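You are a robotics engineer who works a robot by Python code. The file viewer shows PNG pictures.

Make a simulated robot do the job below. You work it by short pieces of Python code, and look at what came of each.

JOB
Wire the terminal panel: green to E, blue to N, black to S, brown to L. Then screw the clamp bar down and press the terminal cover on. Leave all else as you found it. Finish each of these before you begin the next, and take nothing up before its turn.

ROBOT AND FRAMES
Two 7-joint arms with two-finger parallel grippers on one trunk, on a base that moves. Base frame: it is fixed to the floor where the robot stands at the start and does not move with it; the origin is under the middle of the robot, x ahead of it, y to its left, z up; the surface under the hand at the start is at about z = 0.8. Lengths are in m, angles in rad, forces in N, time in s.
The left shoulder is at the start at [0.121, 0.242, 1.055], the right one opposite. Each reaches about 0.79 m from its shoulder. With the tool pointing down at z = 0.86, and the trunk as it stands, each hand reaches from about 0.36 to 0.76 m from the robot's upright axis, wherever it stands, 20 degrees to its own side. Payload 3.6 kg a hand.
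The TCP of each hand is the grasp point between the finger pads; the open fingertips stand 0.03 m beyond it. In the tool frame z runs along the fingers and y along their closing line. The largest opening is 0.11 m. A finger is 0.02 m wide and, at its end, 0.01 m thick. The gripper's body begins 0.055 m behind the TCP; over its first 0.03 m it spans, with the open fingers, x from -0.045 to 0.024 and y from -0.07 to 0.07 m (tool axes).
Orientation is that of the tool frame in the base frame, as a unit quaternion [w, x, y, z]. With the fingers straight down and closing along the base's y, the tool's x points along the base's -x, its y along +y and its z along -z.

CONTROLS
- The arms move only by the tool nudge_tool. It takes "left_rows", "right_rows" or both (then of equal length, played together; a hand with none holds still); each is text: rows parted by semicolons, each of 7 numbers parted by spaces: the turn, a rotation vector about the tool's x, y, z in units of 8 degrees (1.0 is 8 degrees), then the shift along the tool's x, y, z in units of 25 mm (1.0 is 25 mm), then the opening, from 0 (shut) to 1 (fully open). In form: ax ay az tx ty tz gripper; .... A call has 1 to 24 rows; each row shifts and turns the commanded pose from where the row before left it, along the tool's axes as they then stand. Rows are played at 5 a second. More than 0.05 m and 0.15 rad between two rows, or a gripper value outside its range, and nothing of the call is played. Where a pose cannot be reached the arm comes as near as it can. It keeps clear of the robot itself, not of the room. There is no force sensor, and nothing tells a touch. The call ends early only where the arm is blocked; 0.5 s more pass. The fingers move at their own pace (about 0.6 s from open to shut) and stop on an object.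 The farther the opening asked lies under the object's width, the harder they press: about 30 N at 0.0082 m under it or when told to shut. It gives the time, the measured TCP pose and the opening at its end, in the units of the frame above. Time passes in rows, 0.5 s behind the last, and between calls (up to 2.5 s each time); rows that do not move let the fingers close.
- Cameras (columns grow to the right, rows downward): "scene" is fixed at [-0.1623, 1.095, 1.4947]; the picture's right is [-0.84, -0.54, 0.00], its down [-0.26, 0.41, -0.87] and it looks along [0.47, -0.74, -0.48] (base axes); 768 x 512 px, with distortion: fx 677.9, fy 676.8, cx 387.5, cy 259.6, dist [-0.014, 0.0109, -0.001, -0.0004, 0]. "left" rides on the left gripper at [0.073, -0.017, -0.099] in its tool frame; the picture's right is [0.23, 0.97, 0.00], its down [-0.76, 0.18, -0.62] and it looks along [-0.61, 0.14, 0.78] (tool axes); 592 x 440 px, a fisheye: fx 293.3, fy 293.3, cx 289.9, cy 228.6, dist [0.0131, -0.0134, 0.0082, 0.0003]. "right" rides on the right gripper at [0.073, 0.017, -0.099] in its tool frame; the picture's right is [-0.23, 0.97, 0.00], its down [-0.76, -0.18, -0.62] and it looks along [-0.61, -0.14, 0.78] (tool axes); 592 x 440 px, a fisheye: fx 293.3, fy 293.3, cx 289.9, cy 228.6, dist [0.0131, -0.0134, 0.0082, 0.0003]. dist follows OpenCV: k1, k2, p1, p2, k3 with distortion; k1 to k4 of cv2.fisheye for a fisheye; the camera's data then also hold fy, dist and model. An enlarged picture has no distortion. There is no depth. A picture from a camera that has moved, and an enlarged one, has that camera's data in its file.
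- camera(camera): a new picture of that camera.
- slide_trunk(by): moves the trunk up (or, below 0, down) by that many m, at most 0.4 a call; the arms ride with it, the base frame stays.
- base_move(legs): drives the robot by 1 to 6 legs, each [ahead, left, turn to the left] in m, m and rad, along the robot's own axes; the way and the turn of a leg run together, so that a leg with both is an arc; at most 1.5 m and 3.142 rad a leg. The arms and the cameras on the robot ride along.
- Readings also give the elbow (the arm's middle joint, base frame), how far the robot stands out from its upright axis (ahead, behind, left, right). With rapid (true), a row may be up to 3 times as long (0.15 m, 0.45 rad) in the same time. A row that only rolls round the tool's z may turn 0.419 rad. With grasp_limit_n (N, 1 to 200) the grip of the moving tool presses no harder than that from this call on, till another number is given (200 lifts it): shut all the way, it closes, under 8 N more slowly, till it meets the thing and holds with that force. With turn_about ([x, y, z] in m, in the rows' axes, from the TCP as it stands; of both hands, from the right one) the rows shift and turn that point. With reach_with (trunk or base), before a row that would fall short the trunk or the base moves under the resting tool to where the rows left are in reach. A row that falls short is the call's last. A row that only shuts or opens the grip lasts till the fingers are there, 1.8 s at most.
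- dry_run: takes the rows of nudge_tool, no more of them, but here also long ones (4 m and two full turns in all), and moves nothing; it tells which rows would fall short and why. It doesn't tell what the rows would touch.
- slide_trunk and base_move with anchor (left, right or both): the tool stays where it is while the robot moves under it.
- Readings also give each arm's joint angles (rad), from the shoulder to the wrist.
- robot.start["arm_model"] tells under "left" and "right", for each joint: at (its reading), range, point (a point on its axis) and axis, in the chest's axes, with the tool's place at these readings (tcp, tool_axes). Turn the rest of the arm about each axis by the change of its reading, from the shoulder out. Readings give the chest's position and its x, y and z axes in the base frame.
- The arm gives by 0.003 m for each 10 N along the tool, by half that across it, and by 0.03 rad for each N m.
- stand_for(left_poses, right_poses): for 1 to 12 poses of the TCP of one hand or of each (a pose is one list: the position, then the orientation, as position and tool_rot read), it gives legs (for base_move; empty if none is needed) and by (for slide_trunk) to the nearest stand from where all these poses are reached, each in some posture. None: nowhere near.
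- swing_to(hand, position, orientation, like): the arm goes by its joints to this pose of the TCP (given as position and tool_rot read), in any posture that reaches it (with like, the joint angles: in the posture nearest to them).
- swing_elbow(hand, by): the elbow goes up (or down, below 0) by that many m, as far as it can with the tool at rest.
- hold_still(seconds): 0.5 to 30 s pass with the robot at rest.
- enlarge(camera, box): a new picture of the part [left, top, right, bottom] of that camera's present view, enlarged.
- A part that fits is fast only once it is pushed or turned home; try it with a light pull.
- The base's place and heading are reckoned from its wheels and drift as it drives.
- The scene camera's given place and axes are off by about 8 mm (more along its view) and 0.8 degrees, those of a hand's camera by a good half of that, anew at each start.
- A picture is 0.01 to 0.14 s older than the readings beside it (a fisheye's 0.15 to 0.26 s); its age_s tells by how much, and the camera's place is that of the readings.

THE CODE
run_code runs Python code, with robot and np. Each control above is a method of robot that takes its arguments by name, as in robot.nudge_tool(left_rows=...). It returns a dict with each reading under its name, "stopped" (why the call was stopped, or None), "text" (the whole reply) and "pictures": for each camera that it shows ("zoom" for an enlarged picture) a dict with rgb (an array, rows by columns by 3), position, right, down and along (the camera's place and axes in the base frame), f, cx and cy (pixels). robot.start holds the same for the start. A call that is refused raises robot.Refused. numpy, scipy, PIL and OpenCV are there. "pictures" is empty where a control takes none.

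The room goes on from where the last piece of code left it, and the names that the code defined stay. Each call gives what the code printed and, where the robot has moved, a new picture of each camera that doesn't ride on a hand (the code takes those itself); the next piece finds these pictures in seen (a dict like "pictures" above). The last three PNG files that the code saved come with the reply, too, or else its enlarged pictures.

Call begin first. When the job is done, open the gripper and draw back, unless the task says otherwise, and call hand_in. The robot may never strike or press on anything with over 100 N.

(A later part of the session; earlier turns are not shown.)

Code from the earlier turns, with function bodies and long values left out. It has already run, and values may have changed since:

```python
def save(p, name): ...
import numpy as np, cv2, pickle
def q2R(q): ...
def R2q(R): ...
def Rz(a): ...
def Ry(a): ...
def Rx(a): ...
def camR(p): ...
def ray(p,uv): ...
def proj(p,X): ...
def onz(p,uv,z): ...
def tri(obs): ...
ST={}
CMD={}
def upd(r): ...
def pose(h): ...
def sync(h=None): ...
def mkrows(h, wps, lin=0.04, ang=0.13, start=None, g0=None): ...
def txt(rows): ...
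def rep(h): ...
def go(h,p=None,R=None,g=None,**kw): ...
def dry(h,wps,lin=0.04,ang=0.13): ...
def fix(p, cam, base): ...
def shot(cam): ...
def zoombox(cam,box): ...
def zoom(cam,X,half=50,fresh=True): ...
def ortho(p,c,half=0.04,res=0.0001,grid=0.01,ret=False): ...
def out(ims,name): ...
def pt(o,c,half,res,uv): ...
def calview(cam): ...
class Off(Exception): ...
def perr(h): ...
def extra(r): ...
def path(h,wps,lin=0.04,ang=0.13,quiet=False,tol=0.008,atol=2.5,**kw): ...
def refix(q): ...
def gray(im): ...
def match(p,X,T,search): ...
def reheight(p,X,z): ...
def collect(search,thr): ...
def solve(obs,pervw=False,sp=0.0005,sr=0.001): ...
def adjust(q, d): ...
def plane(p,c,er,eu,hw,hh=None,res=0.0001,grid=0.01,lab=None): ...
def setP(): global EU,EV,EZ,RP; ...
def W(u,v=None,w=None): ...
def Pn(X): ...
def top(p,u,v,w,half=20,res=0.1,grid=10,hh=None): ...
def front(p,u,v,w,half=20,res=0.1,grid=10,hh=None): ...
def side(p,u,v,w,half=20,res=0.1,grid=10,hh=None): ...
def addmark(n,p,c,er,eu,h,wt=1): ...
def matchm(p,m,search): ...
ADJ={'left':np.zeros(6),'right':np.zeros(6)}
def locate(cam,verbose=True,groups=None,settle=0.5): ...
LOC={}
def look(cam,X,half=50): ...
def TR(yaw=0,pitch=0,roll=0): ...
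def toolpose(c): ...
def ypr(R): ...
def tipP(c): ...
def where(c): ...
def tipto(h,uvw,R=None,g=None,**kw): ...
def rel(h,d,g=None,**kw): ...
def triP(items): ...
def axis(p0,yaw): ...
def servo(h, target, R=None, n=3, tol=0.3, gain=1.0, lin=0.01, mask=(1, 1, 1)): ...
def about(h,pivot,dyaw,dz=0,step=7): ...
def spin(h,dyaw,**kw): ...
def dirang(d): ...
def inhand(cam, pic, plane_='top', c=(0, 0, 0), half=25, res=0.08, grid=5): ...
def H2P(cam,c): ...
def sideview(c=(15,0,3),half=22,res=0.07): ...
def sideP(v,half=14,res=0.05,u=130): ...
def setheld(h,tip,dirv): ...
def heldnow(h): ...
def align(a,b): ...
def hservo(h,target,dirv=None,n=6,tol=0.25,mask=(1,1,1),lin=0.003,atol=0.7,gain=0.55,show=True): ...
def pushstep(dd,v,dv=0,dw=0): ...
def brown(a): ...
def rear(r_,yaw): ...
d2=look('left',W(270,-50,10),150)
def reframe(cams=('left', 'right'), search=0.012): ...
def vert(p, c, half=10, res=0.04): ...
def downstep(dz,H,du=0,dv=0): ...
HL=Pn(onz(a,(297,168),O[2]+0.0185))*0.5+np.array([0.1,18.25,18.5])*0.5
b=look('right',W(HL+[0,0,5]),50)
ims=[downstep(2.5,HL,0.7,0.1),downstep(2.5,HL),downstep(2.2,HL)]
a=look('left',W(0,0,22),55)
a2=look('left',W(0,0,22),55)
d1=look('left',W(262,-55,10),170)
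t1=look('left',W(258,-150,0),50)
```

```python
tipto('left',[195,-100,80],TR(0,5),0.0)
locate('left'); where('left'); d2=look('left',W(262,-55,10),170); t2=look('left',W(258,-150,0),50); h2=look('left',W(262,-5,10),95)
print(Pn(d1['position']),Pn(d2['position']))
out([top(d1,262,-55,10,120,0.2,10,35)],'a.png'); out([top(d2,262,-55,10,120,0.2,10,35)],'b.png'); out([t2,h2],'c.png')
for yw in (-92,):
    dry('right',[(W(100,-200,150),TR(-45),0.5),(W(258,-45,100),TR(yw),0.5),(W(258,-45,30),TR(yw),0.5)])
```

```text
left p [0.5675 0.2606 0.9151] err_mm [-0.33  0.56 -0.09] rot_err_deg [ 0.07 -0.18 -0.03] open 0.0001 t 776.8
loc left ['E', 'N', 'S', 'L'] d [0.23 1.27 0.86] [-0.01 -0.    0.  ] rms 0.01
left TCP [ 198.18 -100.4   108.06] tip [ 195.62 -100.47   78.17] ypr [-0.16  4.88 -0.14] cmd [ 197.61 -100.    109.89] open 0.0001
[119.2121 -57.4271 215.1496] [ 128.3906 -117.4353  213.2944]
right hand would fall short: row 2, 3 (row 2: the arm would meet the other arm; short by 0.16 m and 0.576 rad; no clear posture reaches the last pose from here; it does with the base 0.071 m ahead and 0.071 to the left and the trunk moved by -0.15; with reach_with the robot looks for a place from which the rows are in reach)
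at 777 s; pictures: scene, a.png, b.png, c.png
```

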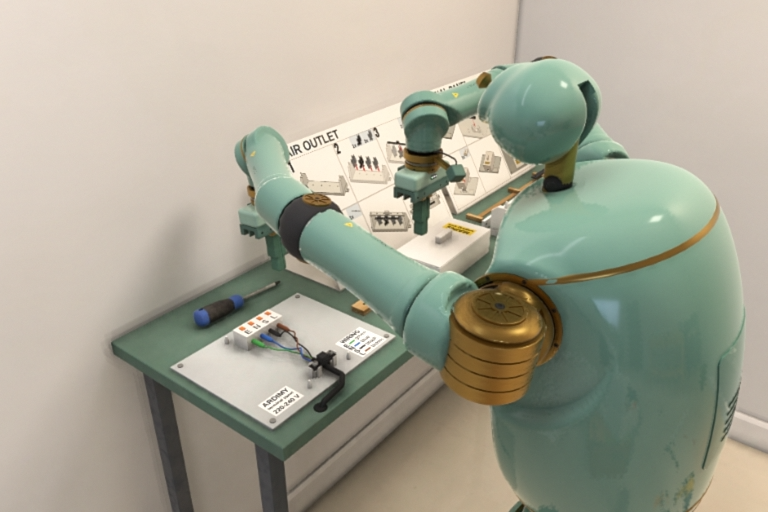

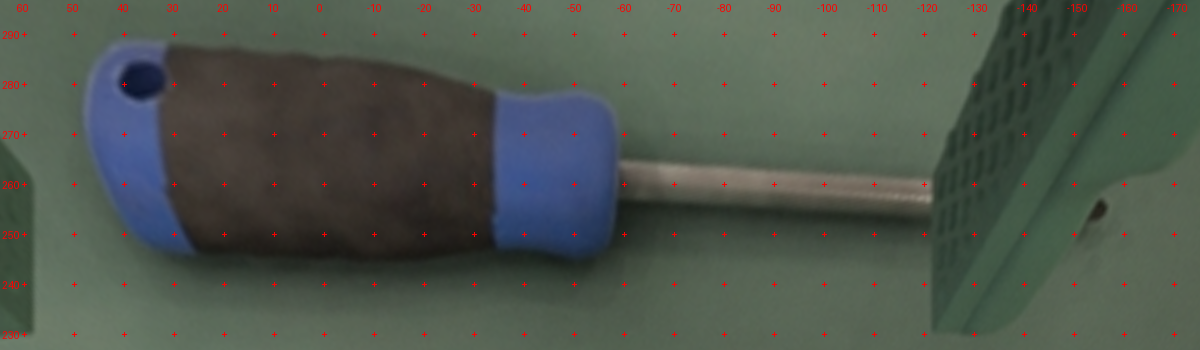

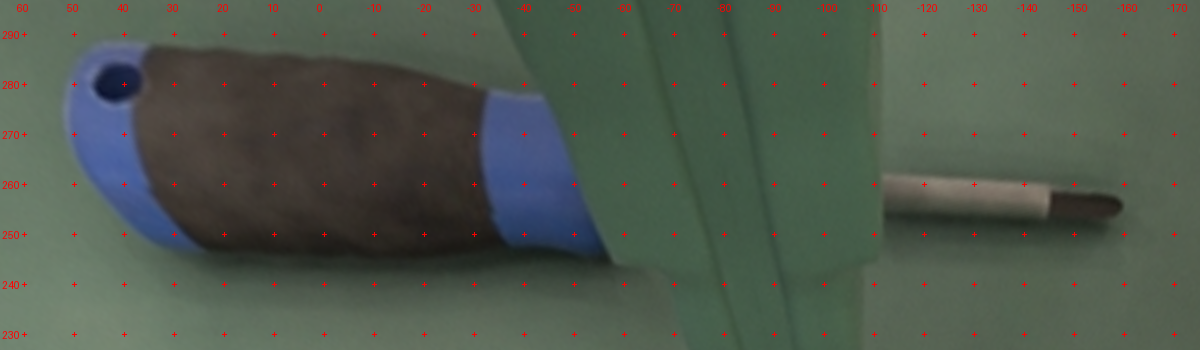

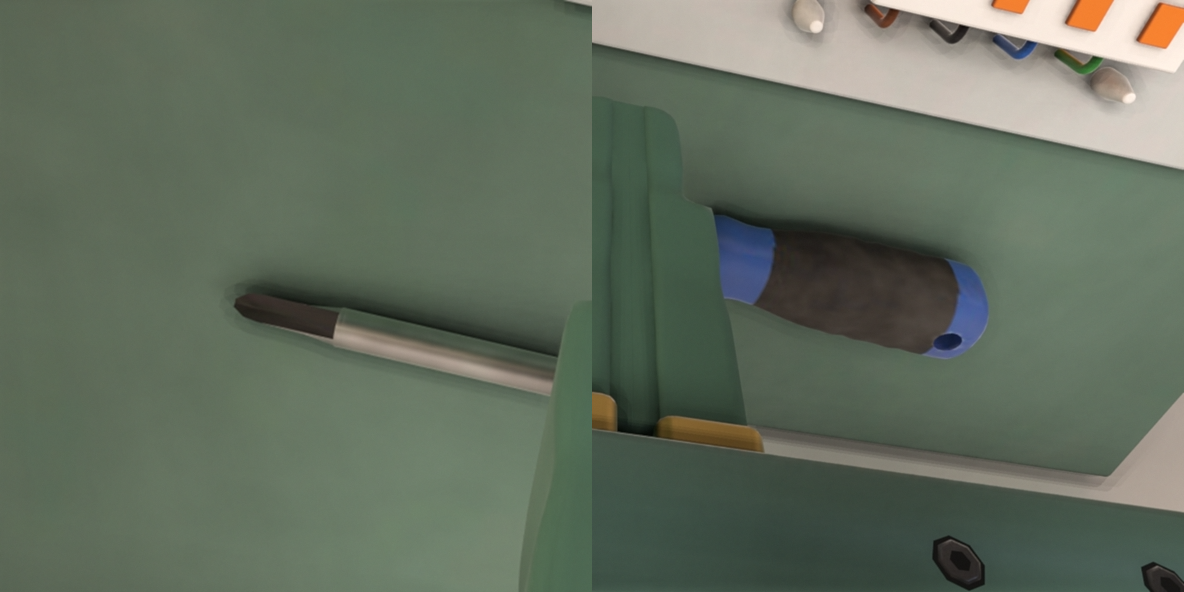

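```python
print(triP([(d1,(255,-156.3,10)),(d2,(255.8,-159.5,10))]), triP([(d1,(281,36.5,10)),(d2,(280.5,41.3,10))]))
tipto('left',[60,100,150],TR(0,0),0.6); tipto('left',[0,240,170],TR(0,0),0.6)
def P7(p,R): return list(map(float,p))+list(map(float,R2q(R)))
r=robot.stand_for(right_poses=[P7(W(261,-46,30),TR(-92)),P7(W(261,-46,120),TR(-92))]); print(r['text'])
dry('right',[(W(100,-200,150),TR(-45),0.5),(W(258,-45,100),TR(-92),0.5),(W(258,-45,30),TR(-92),0.5)])
```

```text
(array([ 262.85, -161.89,   -1.55]), array([0.17, 0.17])) (array([269.42,  29.76,  24.75]), array([0.04, 0.04]))
left p [0.4499 0.4721 0.9839] err_mm [-2.16 -1.33 -1.4 ] rot_err_deg [ 0.1  -0.23  0.09] open 0.0663 t 779.2
left p [0.4097 0.6197 1.003 ] err_mm [ 2.55  0.73 -2.3 ] rot_err_deg [ 0.   -0.   -0.14] open 0.0663 t 780.5
legs: [[0.15, 0.075, 0.0]]
by: 0.0
right hand would fall short: row 2, 3 (row 2: the arm is stretched; short by 0.049 m and 0.175 rad; the last pose is in reach with the trunk moved by -0.15 m; with reach_with the robot looks for a place from which the rows are in reach)
at 780 s; pictures: scene
```

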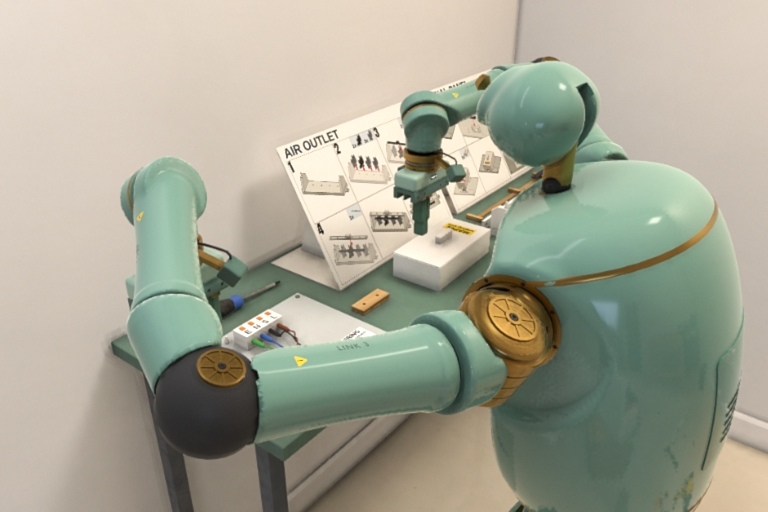

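```python
r=upd(robot.base_move(legs=[[0.07,0.07,0]])); print(extra(r), ST['robot x, y, heading']); upd(robot.hold_still(seconds=1.0)); sync()
go('left',W(20,260,200),TR(0,0))
go('right',W(90,-120,150),TR(-20,0),0.5)
upd(robot.hold_still(seconds=0.5)); ob=reframe(('right',))
dry('right',[(W(200,-80,150),TR(-70),0.5),(W(262,-45,100),TR(-92),0.5),(W(262,-45,28),TR(-92),0.5)])
```

```text
[] [-0.0021, 0.3412, 0.005]
left p [0.4312 0.6352 1.0055] err_mm [ 2.05 -1.55  0.2 ] rot_err_deg [ 0.34 -0.13 -0.02] open 0.0663 t 784.2
right p [0.4578 0.2517 0.9535] err_mm [-0.91  0.21 -1.8 ] rot_err_deg [-0.19 -0.31  0.17] open 0.0553 t 785.4
right W1 [-0.78  1.15  0.  ]
right W2 [-0.79  1.22  0.  ]
right E [-1.07  0.52  0.  ]
right N [-1.04  0.59  0.  ]
right S [-1.12  0.64  0.  ]
right L [-1.13  0.7   0.  ]
every row is in reach
at 786 s; pictures: scene, 2771_zoom.png, 2772_zoom.png, 2773_zoom.png
```

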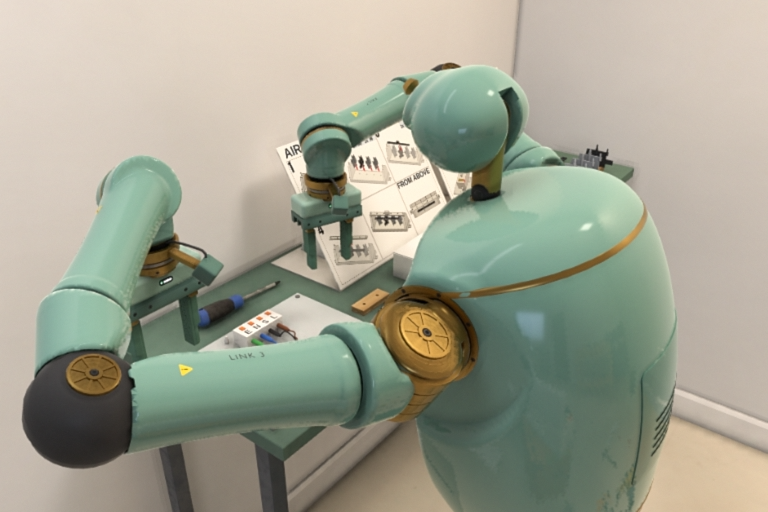

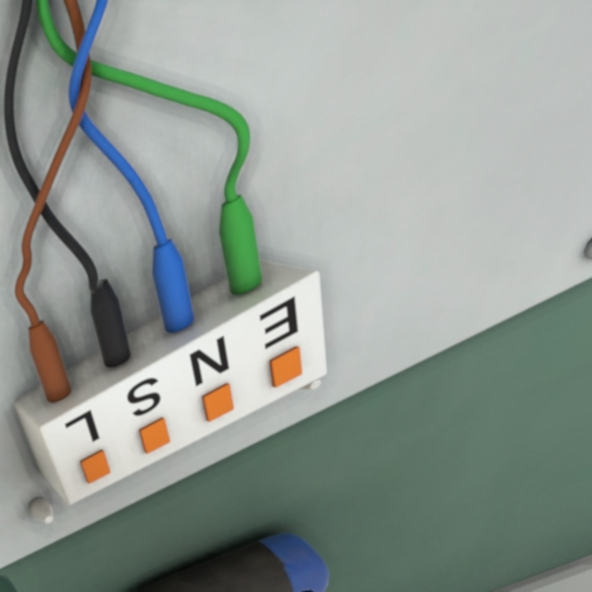

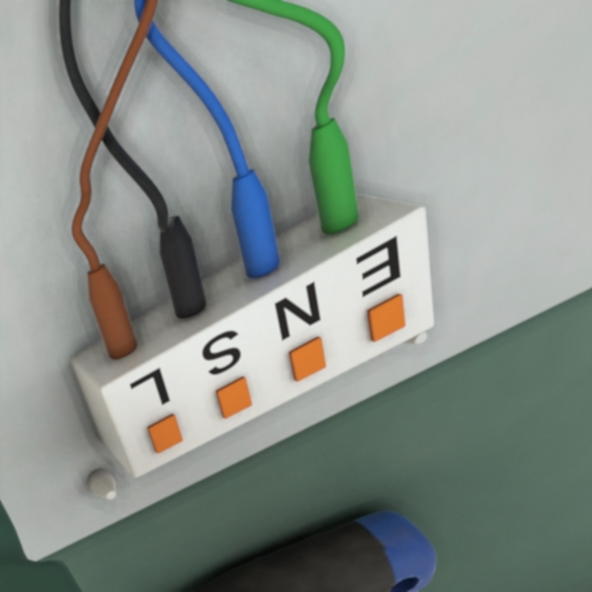

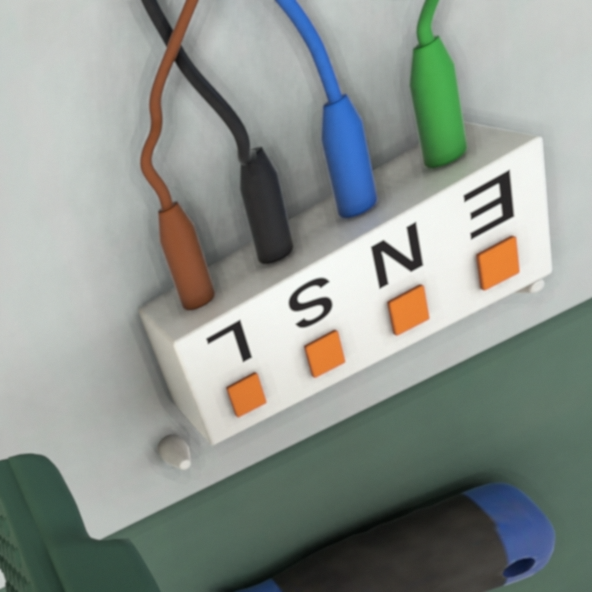

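```python
path('right',[(W(200,-80,150),TR(-70),0.45),(W(264,-46,90),TR(-91,3.5),0.45)],lin=0.025)
locate('right'); where('right'); a=look('right',W(264,-45,6),150)
out([top(a,264,-55,6,120,0.2,10,45)],'a.png'); out(LOC['right'],'b.png')
```

```text
right p [0.6393 0.3082 0.8967] err_mm [-0.24  1.46  1.4 ] rot_err_deg [-0.57  0.09 -0.17] open 0.0492 t 788.6
loc right ['E', 'N', 'S', 'L'] d [ 1.8   1.63 -0.17] [-0.01  0.01 -0.01] rms 0.02
right TCP [264.28 -46.42  89.13] tip [264.27 -44.65  59.18] ypr [-91.16   3.38  -0.1 ] cmd [264. -46.  90.] open 0.0492
at 789 s; pictures: scene, a.png, b.png
```

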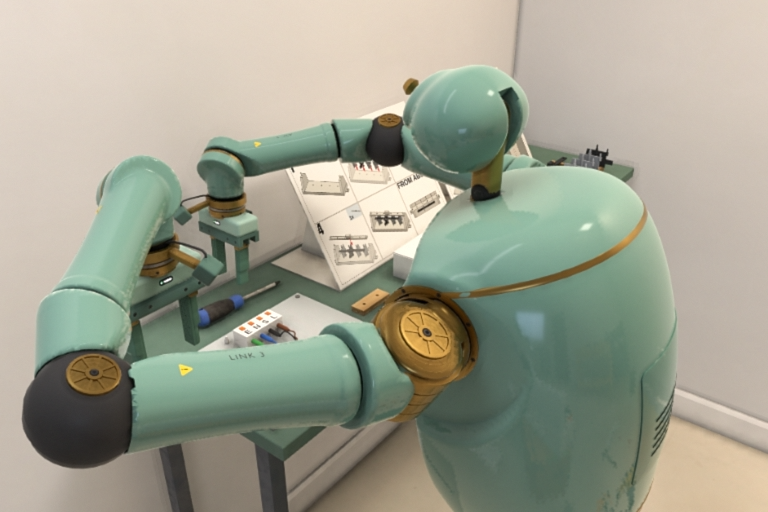

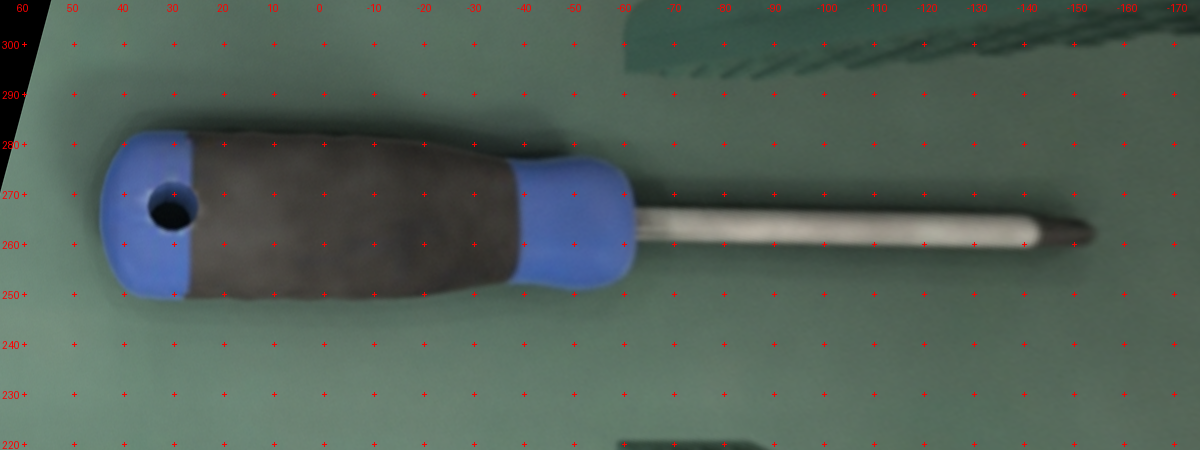

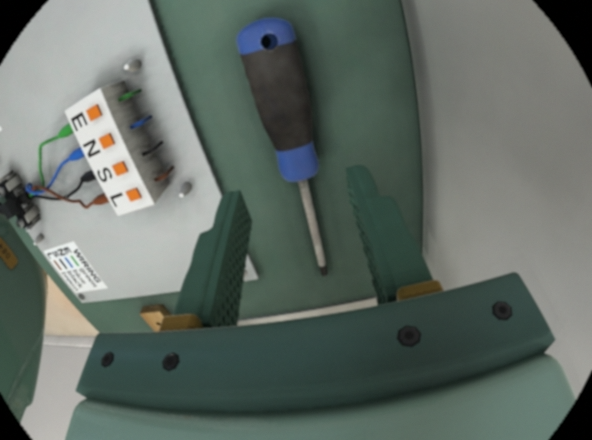

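```python
rel('right',[0.1,-1.9,-45],lin=0.008); locate('right'); where('right')
e=np.array([264.4,-46.5,-3.0])-tipP('right'); print(e)
rel('right',[np.clip(e[0],-2,2),np.clip(e[1],-2,2),np.clip(e[2],-19,-15)],lin=0.004); locate('right'); where('right')
a=look('right',W(264,-45,6),110); i1=inhand('right',a,'top',(0,0,9.5),50,0.14,10)
PICK=(CMD['right'][0].copy(),CMD['right'][1].copy()); PICKACT=toolpose('right'); PICKREAD=pose('right')
go('right',None,None,0.0); print(ST['right_opening'])
rel('right',[0,0,25],lin=0.006)
locate('right'); where('right'); a=look('right',W(H2P('right',(0,0,9.5))),110); i2=inhand('right',a,'top',(0,0,9.5),50,0.14,10)
out([i1,i2],'a.png')
```

```text
right p [0.6394 0.3049 0.8507] err_mm [-0.04  0.06  0.4 ] rot_err_deg [-0.16  0.15 -0.16] open 0.0492 t 791.0
loc right ['W1', 'E', 'N', 'S', 'L'] d [-0.1   0.06  0.91] [-0.08  0.   -0.03] rms 0.02
right TCP [265.19 -48.74  43.91] tip [265.11 -47.02  13.96] ypr [-91.03   3.29  -0.21] cmd [264.1 -47.9  45. ] open 0.0492
[ -0.7088   0.5175 -16.9613]
right p [0.6391 0.306  0.8332] err_mm [ 0.31  0.57 -0.14] rot_err_deg [-0.16  0.15 -0.16] open 0.0492 t 792.9
loc right ['E', 'N', 'S', 'L'] d [ 0.11  1.12 -0.51] [-0.01 -0.   -0.01] rms 0.02
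right TCP [263.58 -48.03  27.2 ] tip [263.55 -46.29  -2.75] ypr [-91.13   3.33  -0.11] cmd [263.39 -47.38  28.04] open 0.0492
right p [0.6381 0.3057 0.8346] err_mm [-0.69  0.27  1.26] rot_err_deg [-0.16  0.15 -0.25] open 0.0263 t 794.4
0.0263
right p [0.6393 0.3053 0.8579] err_mm [ 0.51 -0.13 -0.44] rot_err_deg [-0.16  0.15 -0.25] open 0.0263 t 795.9
loc right ['W1', 'W2', 'E', 'N', 'S', 'L'] d [ 0.77 -0.15  0.72] [-0.03  0.02 -0.05] rms 0.04
right TCP [264.26 -48.7   52.44] tip [264.17 -47.02  22.48] ypr [-91.09   3.21  -0.24] cmd [263.39 -47.38  53.04] open 0.0263
at 796 s; pictures: scene, a.png
```

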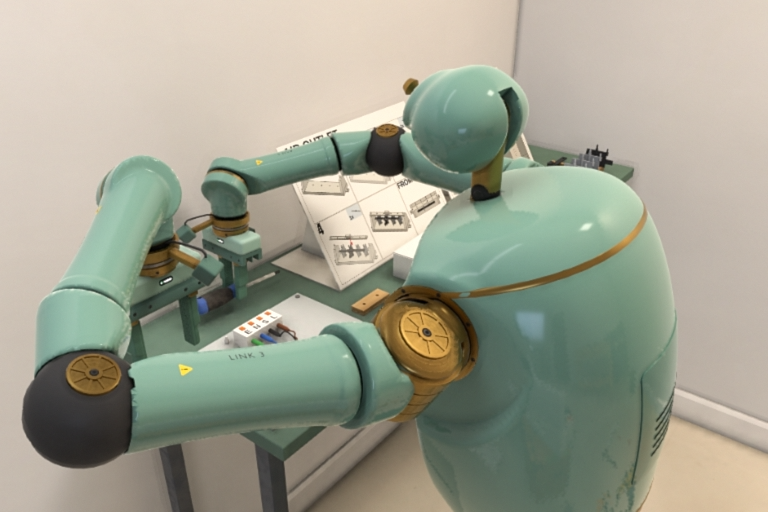

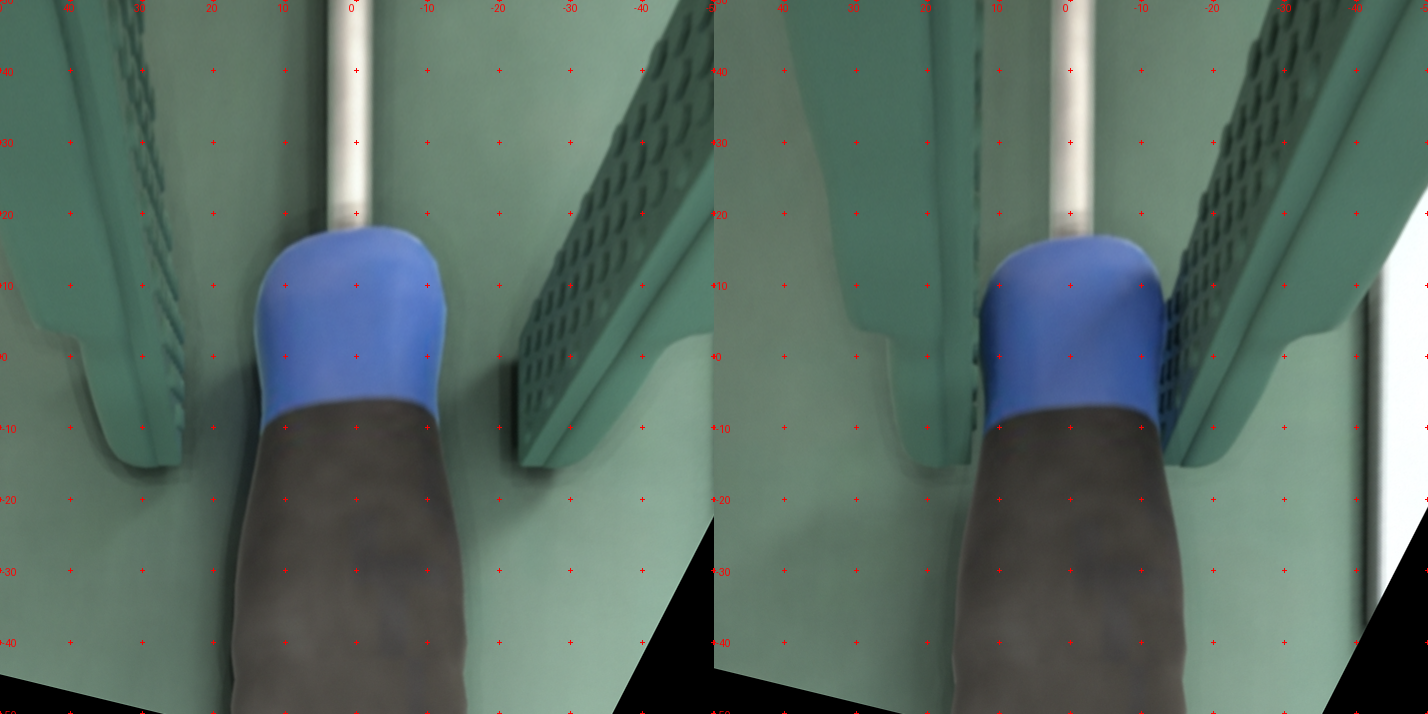

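```python
Rr=TR(-90,45); pr=W(90,-50,210)
dry('right',[(W(240,-48,130),TR(-91,3.5),0),(W(120,-50,190),TR(-90,20),0),(pr,Rr,0)])
path('right',[(W(250,-48,130),TR(-91,3.5),0),(W(120,-50,190),TR(-90,20),0),(pr,Rr,0)],lin=0.02,ang=0.08)
print(ST['right_joint angles'],ST['right_elbow'])
def scr_in_right():
    p,R=pose('right'); c=p+R[:,2]*0.0205; d=-R[:,0]; return c,d
c,d=scr_in_right(); butt=c-d*0.091
for RL in [TR(0,0,-45),TR(-90,-45)]:
    print(RL[:,2],d)
    dry('left',[(butt-d*0.07,RL,0.5),(butt+d*0.03,RL,0.5)])
```

```text
every row is in reach
right p [0.4669 0.3211 1.0142] err_mm [ 0.81 -0.   -1.1 ] rot_err_deg [ 0.14  0.07 -0.06] open 0.0263 t 800.4
[1.939, 0.705, -1.34, 2.068, -1.639, 1.178, -0.403] [0.3748, -0.0836, 1.0835]
[-0.0745 -0.7032 -0.7071] [-0.0761 -0.7013 -0.7088]
every row is in reach
[-0.0745 -0.7032 -0.7071] [-0.0761 -0.7013 -0.7088]
every row is in reach
at 800 s; pictures: scene
```

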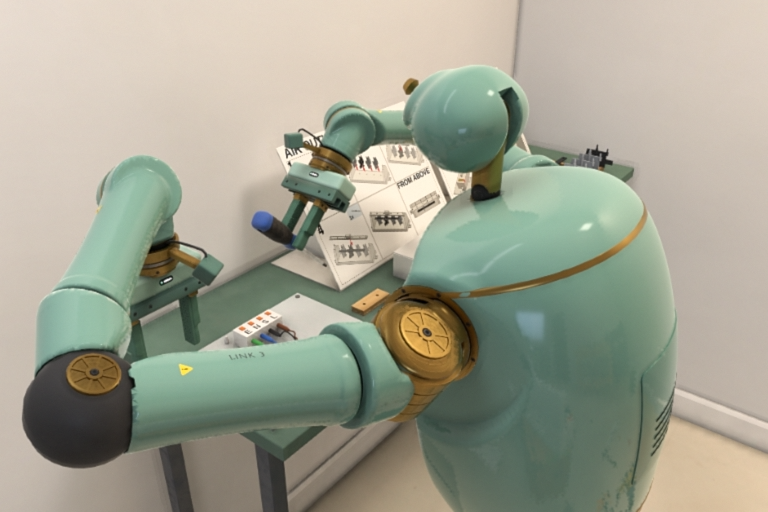

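```python
RL=TR(0,0,-45)
path('left',[(W(60,200,290),TR(0,0,-25),0.5),(butt-d*0.05,RL,0.5)],lin=0.025)
locate('left'); locate('right'); where('left'); where('right')
a=look('left',butt+d*0.06,130); b=look('right',butt+d*0.03,130)
out([inhand('left',a,'front',(0,0,-90),130,0.3,20),inhand('left',b,'side',(0,0,-40),80,0.2,10)],'a.png'); out([LOC['left'],LOC['right']],'b.png')
```

```text
NOTE ['left hand out of reach, approached as far as the arm can: row 4 (row 4: joint 5 at its end (1 is at the shoulder); short by 0.022 m and 0.087 rad)']
STOPPED None
left p [0.4496 0.5983 1.0601] err_mm [-29.56 163.86 -39.58] rot_err_deg [29.52 -3.38  0.02] open 0.0554 t 801.6
Traceback (most recent call last):
  File "code116", line 3, in <module>
    path('left',[(W(60,200,290),TR(0,0,-25),0.5),(butt-d*0.05,RL,0.5)],lin=0.025)
    ~~~~^^^^^^^^^^^^^^^^^^^^^^^^^^^^^^^^^^^^^^^^^^^^^^^^^^^^^^^^^^^^^^^^^^^^^^^^^
  File "code13", line 19, in path
    print('STOPPED',r['stopped']); rep(h); sync(h); raise Off(h)
                                                    ^^^^^^^^^^^^
Off: left
at 802 s; pictures: scene
```

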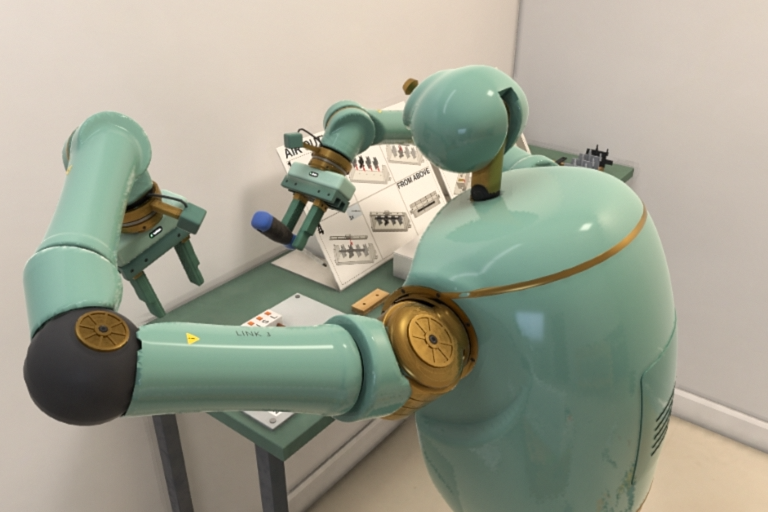

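```python
print(ST['left_joint angles'],ST['left_elbow'])
def dry2(h,wps,lin=0.04,ang=0.13):
    rows,poses=mkrows(h,wps,lin,ang)
    if len(rows)>24: rows,poses=mkrows(h,wps,10,3.0)
    t=robot.dry_run(**{h+'_rows':txt(rows)})['text']; print(t[:600]); return t.startswith('every row')
dry2('left',[(butt-d*0.05,RL,0.5)])
dry2('left',[(W(90,130,270),TR(0,0,-15),0.5),(butt-d*0.05,RL,0.5),(butt+d*0.03,RL,0.5)])
```

```text
[2.567, 1.072, -1.815, 1.93, 2.861, -1.981, 1.445] [0.2545, 0.8429, 1.1619]
every row is in reach
every row is in reach
at 802 s; pictures: scene
```

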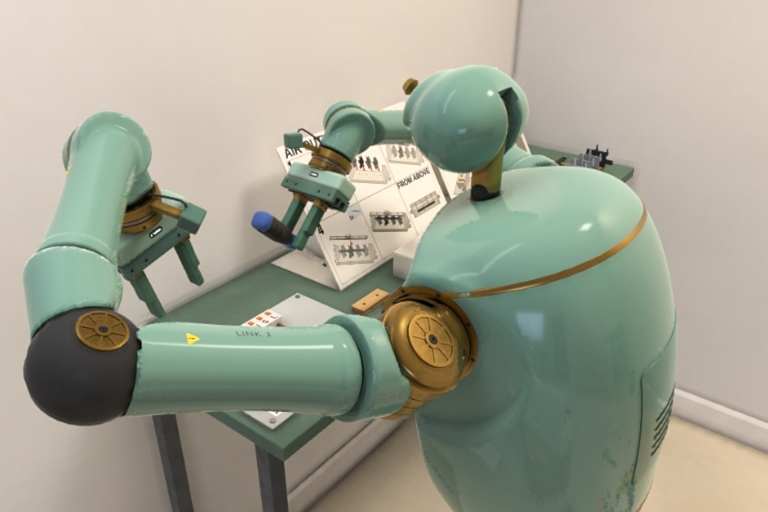

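```python
path('left',[(W(90,130,270),TR(0,0,-15),0.5),(butt-d*0.05,RL,0.5)],lin=0.02,ang=0.08)
print(ST['left_joint angles'],ST['left_elbow'])
locate('left'); locate('right'); where('left'); where('right')
a=look('left',butt+d*0.06,130); b=look('right',butt+d*0.03,130)
out([inhand('left',a,'front',(0,0,-90),130,0.3,20),inhand('left',b,'side',(0,0,-40),80,0.2,10)],'a.png'); out([LOC['left'],LOC['right']],'b.png')
```

```text
left p [0.4779 0.4327 1.1017] err_mm [-1.26 -1.74  2.02] rot_err_deg [0.04 0.2  0.26] open 0.0554 t 804.6
[2.281, 0.827, -1.543, 1.817, 2.81, -1.405, 1.309] [0.328, 0.7891, 1.1531]
loc left ['W1', 'W2', 'A1', 'A2', 'E', 'N', 'S', 'L'] d [ 0.04  2.56 -1.86] [ 0.   -0.01 -0.04] rms 0.07
loc right ['A1', 'A2', 'E', 'N'] d [ 0.26  1.72 -0.23] [-0.07  0.01 -0.14] rms 0.02
left TCP [ 92.25  62.84 294.41] tip [ 92.35  41.65 273.18] ypr [  0.35   0.08 -44.96] cmd [ 91.05  64.08 294.38] open 0.0554
right TCP [ 90.49 -50.13 209.46] tip [ 90.43 -28.93 188.25] ypr [-90.02  44.99  -0.14] cmd [ 90. -50. 210.] open 0.0263
at 806 s; pictures: scene, a.png, b.png
```

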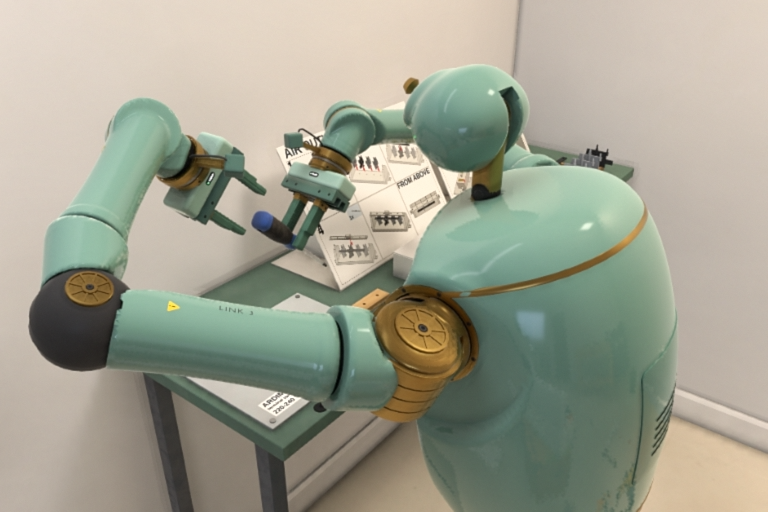

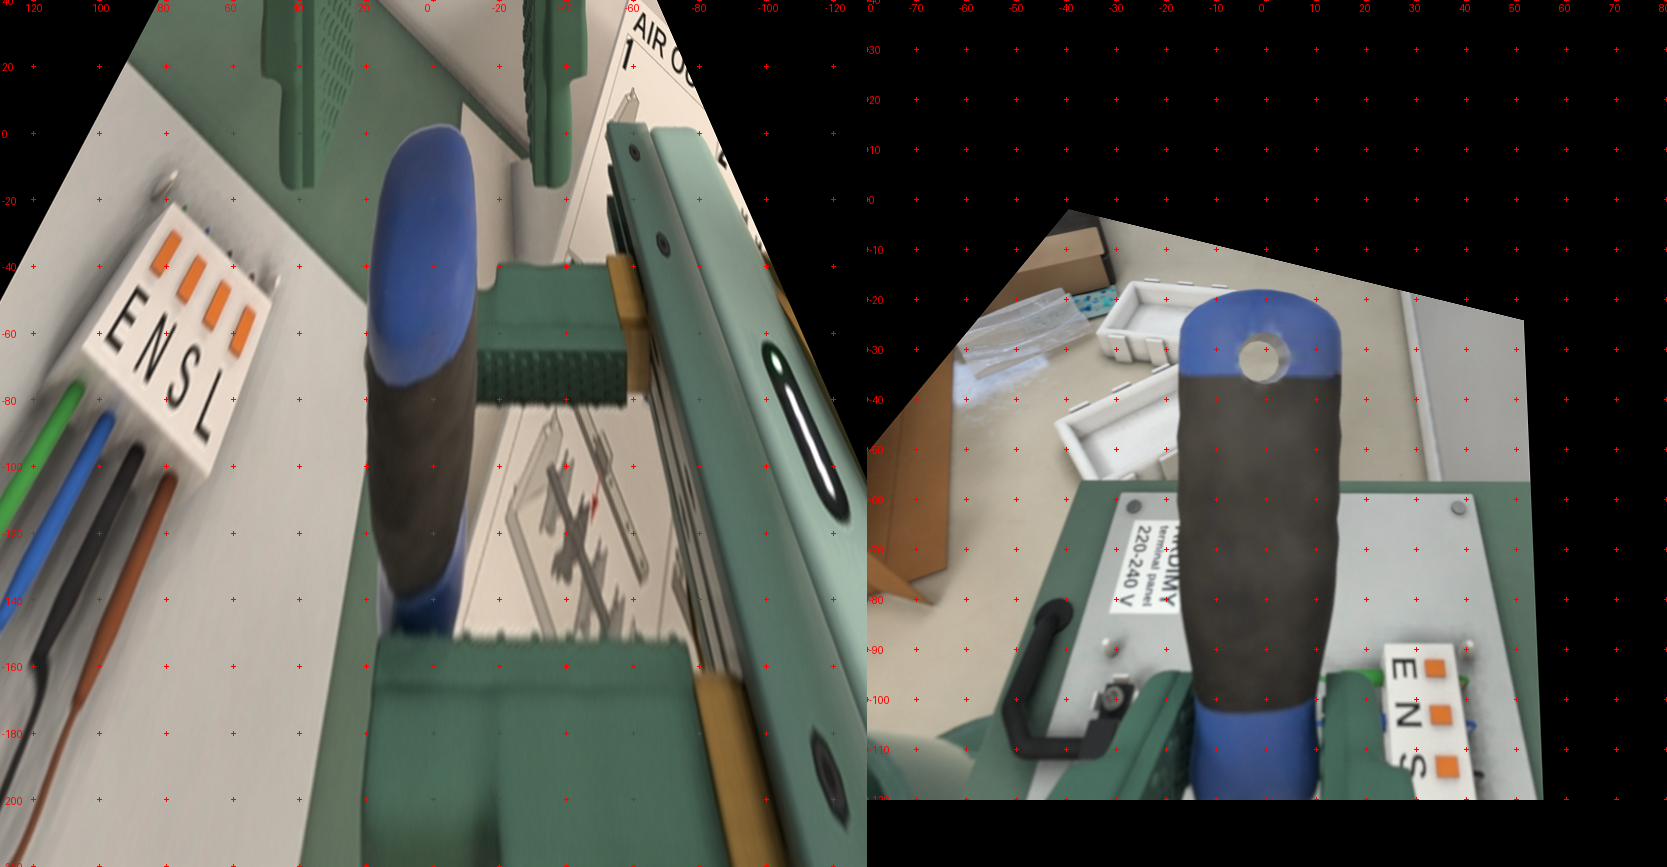

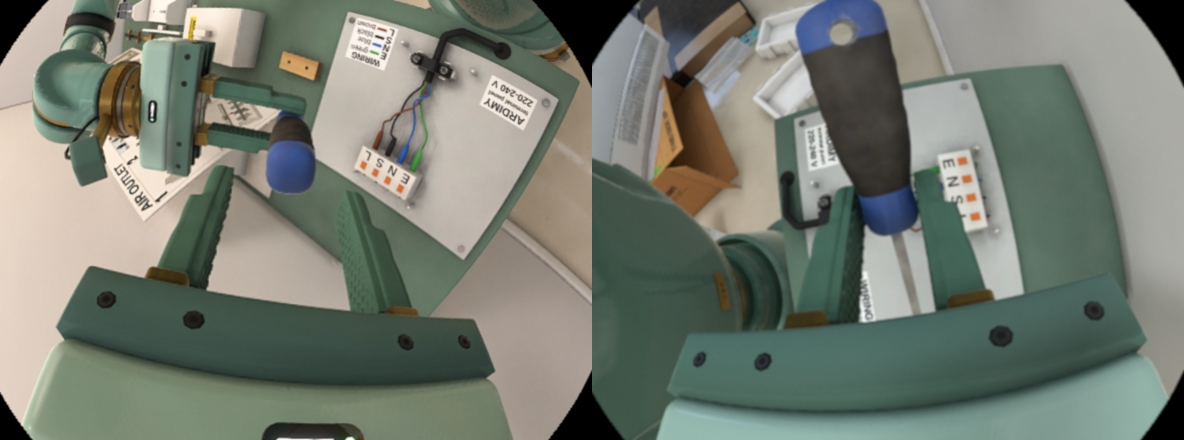

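```python
import inspect
sl=shot('left'); sr=shot('right'); sc=robot.camera(camera='scene')['pictures']['scene']
from PIL import Image
Image.fromarray(sl['rgb']).save('a.png'); Image.fromarray(sr['rgb']).save('b.png'); Image.fromarray(sc['rgb']).save('c.png')
print(Pn(pose('left')[0]),Pn(pose('right')[0]))
```

```text
[ 92.1523  62.6529 293.8   ] [ 92.4469 -49.2392 210.1   ]
at 806 s; pictures: a.png, b.png, c.png
```

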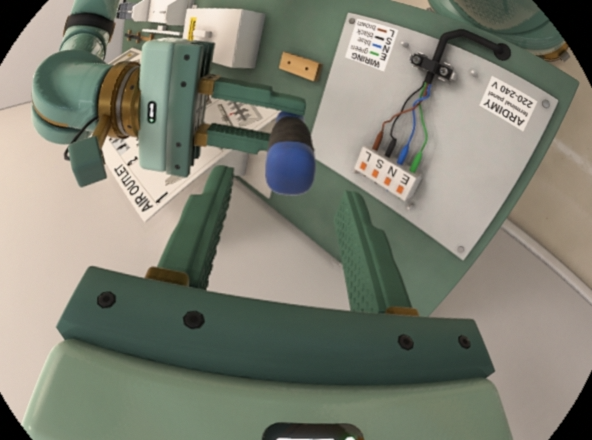

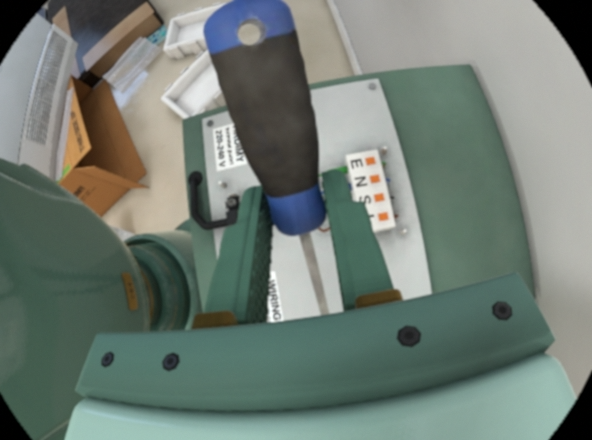

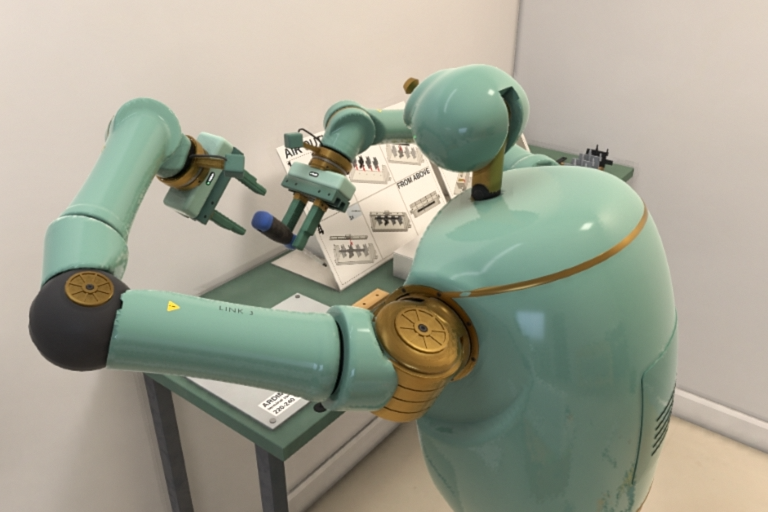

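```python
p,R=CMD['left']
p1=p+R[:,1]*0.003+R[:,0]*0.0013
go('left',p1+R[:,2]*0.004,R,0.5,lin=0.005)
go('left',p1+R[:,2]*0.040,R,0.5,lin=0.01)
upd(robot.hold_still(seconds=0.5))
sl=shot('left'); sr=shot('right')
zl=zoombox('left',[190,100,390,300])
out([sl,sr],'a.png'); out(zl,'b.png')
```

```text
left p [0.4792 0.4333 1.0945] err_mm [ 1.41 -0.57 -0.23] rot_err_deg [0.15 0.24 0.36] open 0.0554 t 806.2
left p [0.476  0.4054 1.068 ] err_mm [ 0.89 -3.15 -1.27] rot_err_deg [0.16 0.35 0.32] open 0.0554 t 807.4
at 808 s; pictures: scene, a.png, b.png
```

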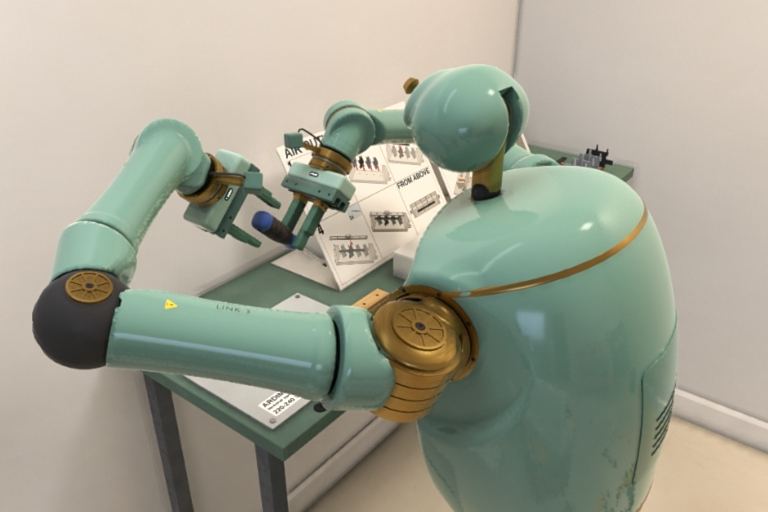

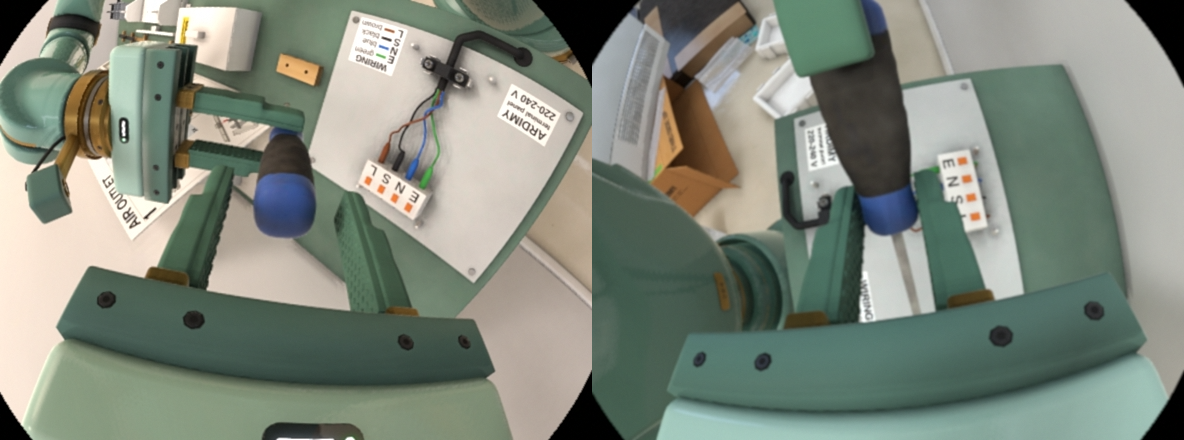

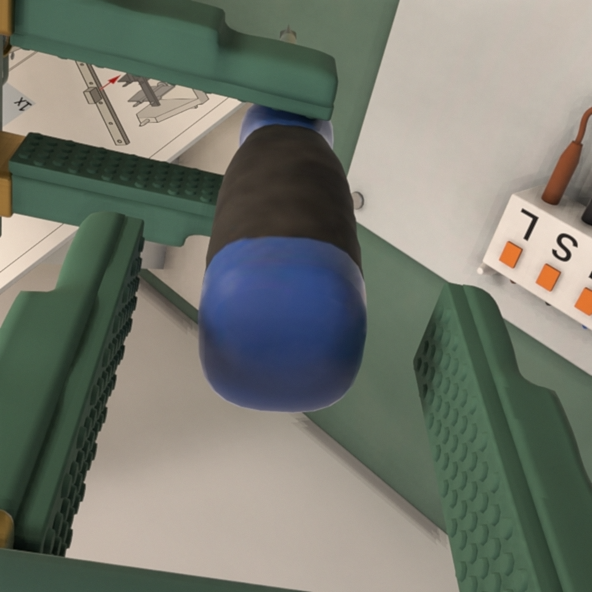

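```python
p,R=CMD['left']
go('left',p+R[:,2]*0.037,R,0.5,lin=0.01)
upd(robot.hold_still(seconds=0.5))
sl=shot('left'); sr=shot('right')
ADJ['left']=np.zeros(6); LOC['left']=sl
zl=zoombox('left',[170,100,410,340])
out([sl,sr],'a.png'); out([zl,inhand('left',zl,'front',(0,0,20),55,0.2,10)],'b.png')
pl,Rl=pose('left'); print(Pn(pl), ST['left_joint angles'])
# left finger centre line in the right camera, rectified onto plane through handle axis
c,d=scr_in_right(); pr_,Rr_=pose('right')
print('handle centre in left tool', (Rl.T@(c-pl))*1e3, Rl.T@d)
```

```text
left p [0.4724 0.381  1.0422] err_mm [ 0.05 -1.54 -0.91] rot_err_deg [0.15 0.24 0.36] open 0.0554 t 809.2
[ 89.8552  10.3193 237.1   ] [2.178, 0.74, -1.573, 1.923, 2.583, -1.173, 1.326]
handle centre in left tool [-2.4957 -2.5637 61.2254] [ 0.0043 -0.0011  1.    ]
at 810 s; pictures: scene, a.png, b.png
```

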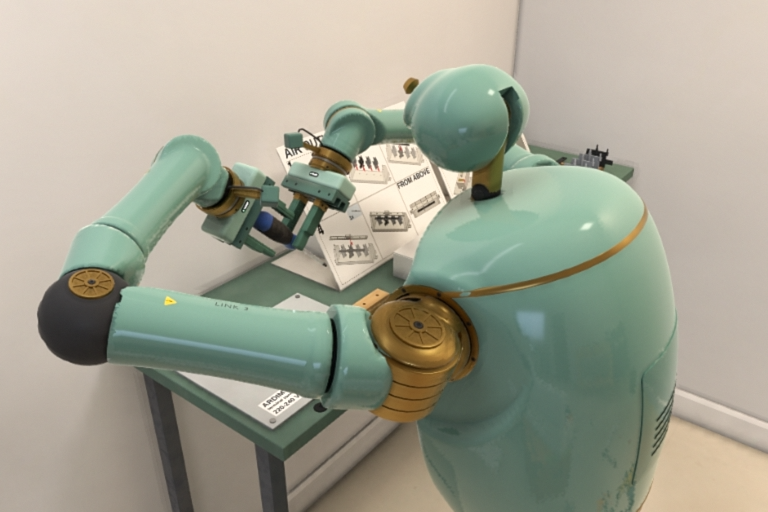

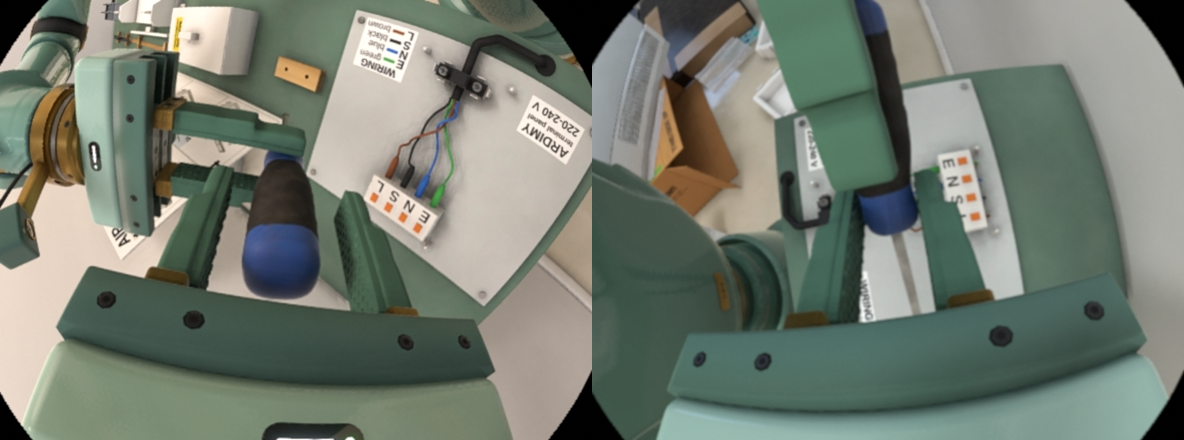

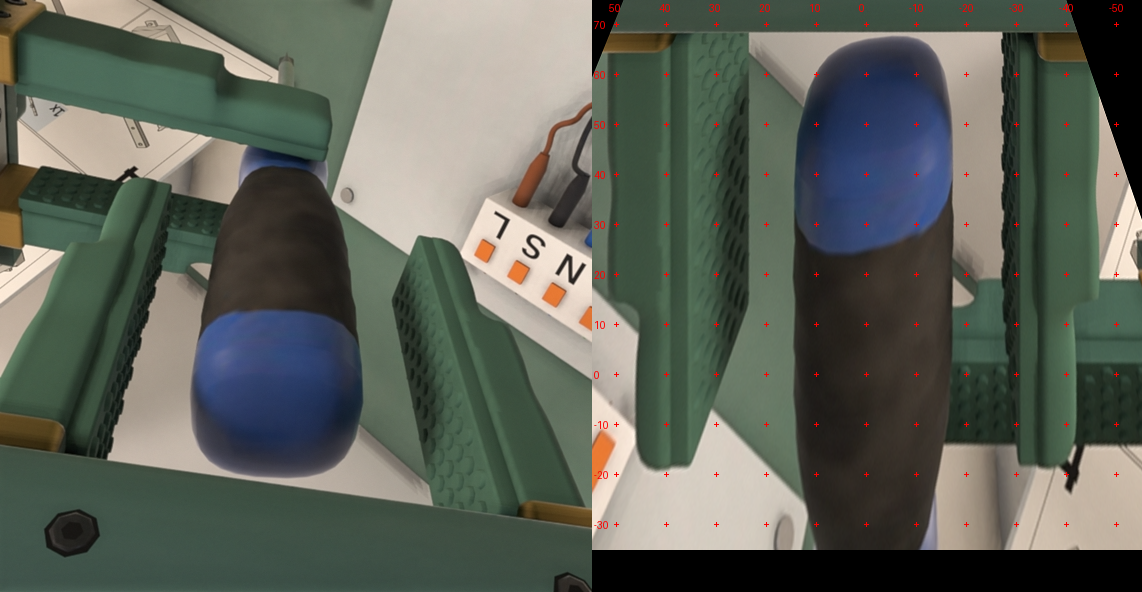

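```python
zr=zoombox('right',[130,0,390,260])
out([inhand('left',zr,'side',(0,0,0),50,0.2,10),inhand('left',zr,'side',(0,-33,0),50,0.2,10),zr],'a.png')
```

```text
at 810 s; pictures: a.png
```

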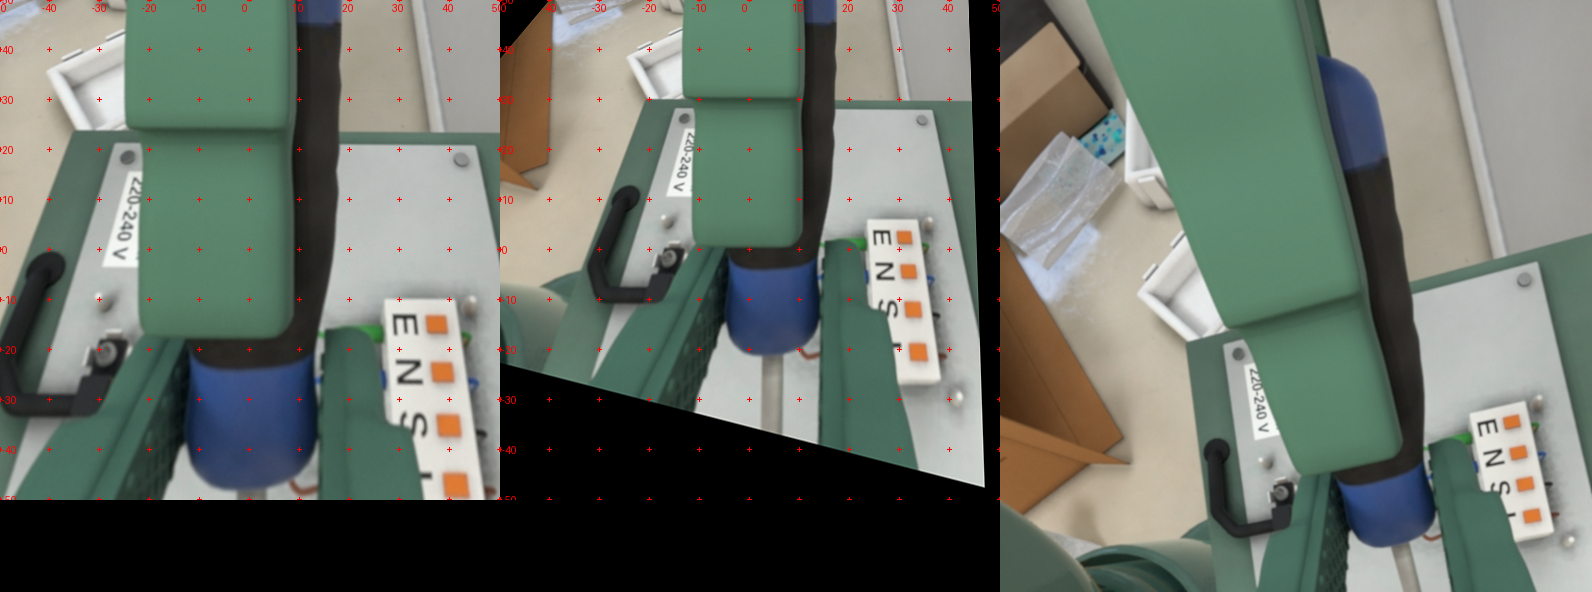

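```python
p,R=CMD['left']
go('left',p-R[:,0]*0.0016-R[:,1]*0.0013,R,0.5,lin=0.01)
go('left',None,None,0.36)
upd(robot.hold_still(seconds=0.5))
sl=shot('left'); LOC['left']=sl
zl=zoombox('left',[170,100,410,340]); sr=shot('right'); zr=zoombox('right',[130,0,390,260])
out([inhand('left',zl,'front',(0,0,20),50,0.2,10),inhand('left',zr,'side',(0,0,0),50,0.2,10)],'a.png')
```

```text
left p [0.4753 0.3801 1.0432] err_mm [ 1.46 -1.35 -0.83] rot_err_deg [0.05 0.25 0.36] open 0.0554 t 810.1
left p [0.4751 0.3802 1.0422] err_mm [ 1.26 -1.25 -1.83] rot_err_deg [0.05 0.25 0.36] open 0.0394 t 810.9
at 811 s; pictures: scene, a.png
```

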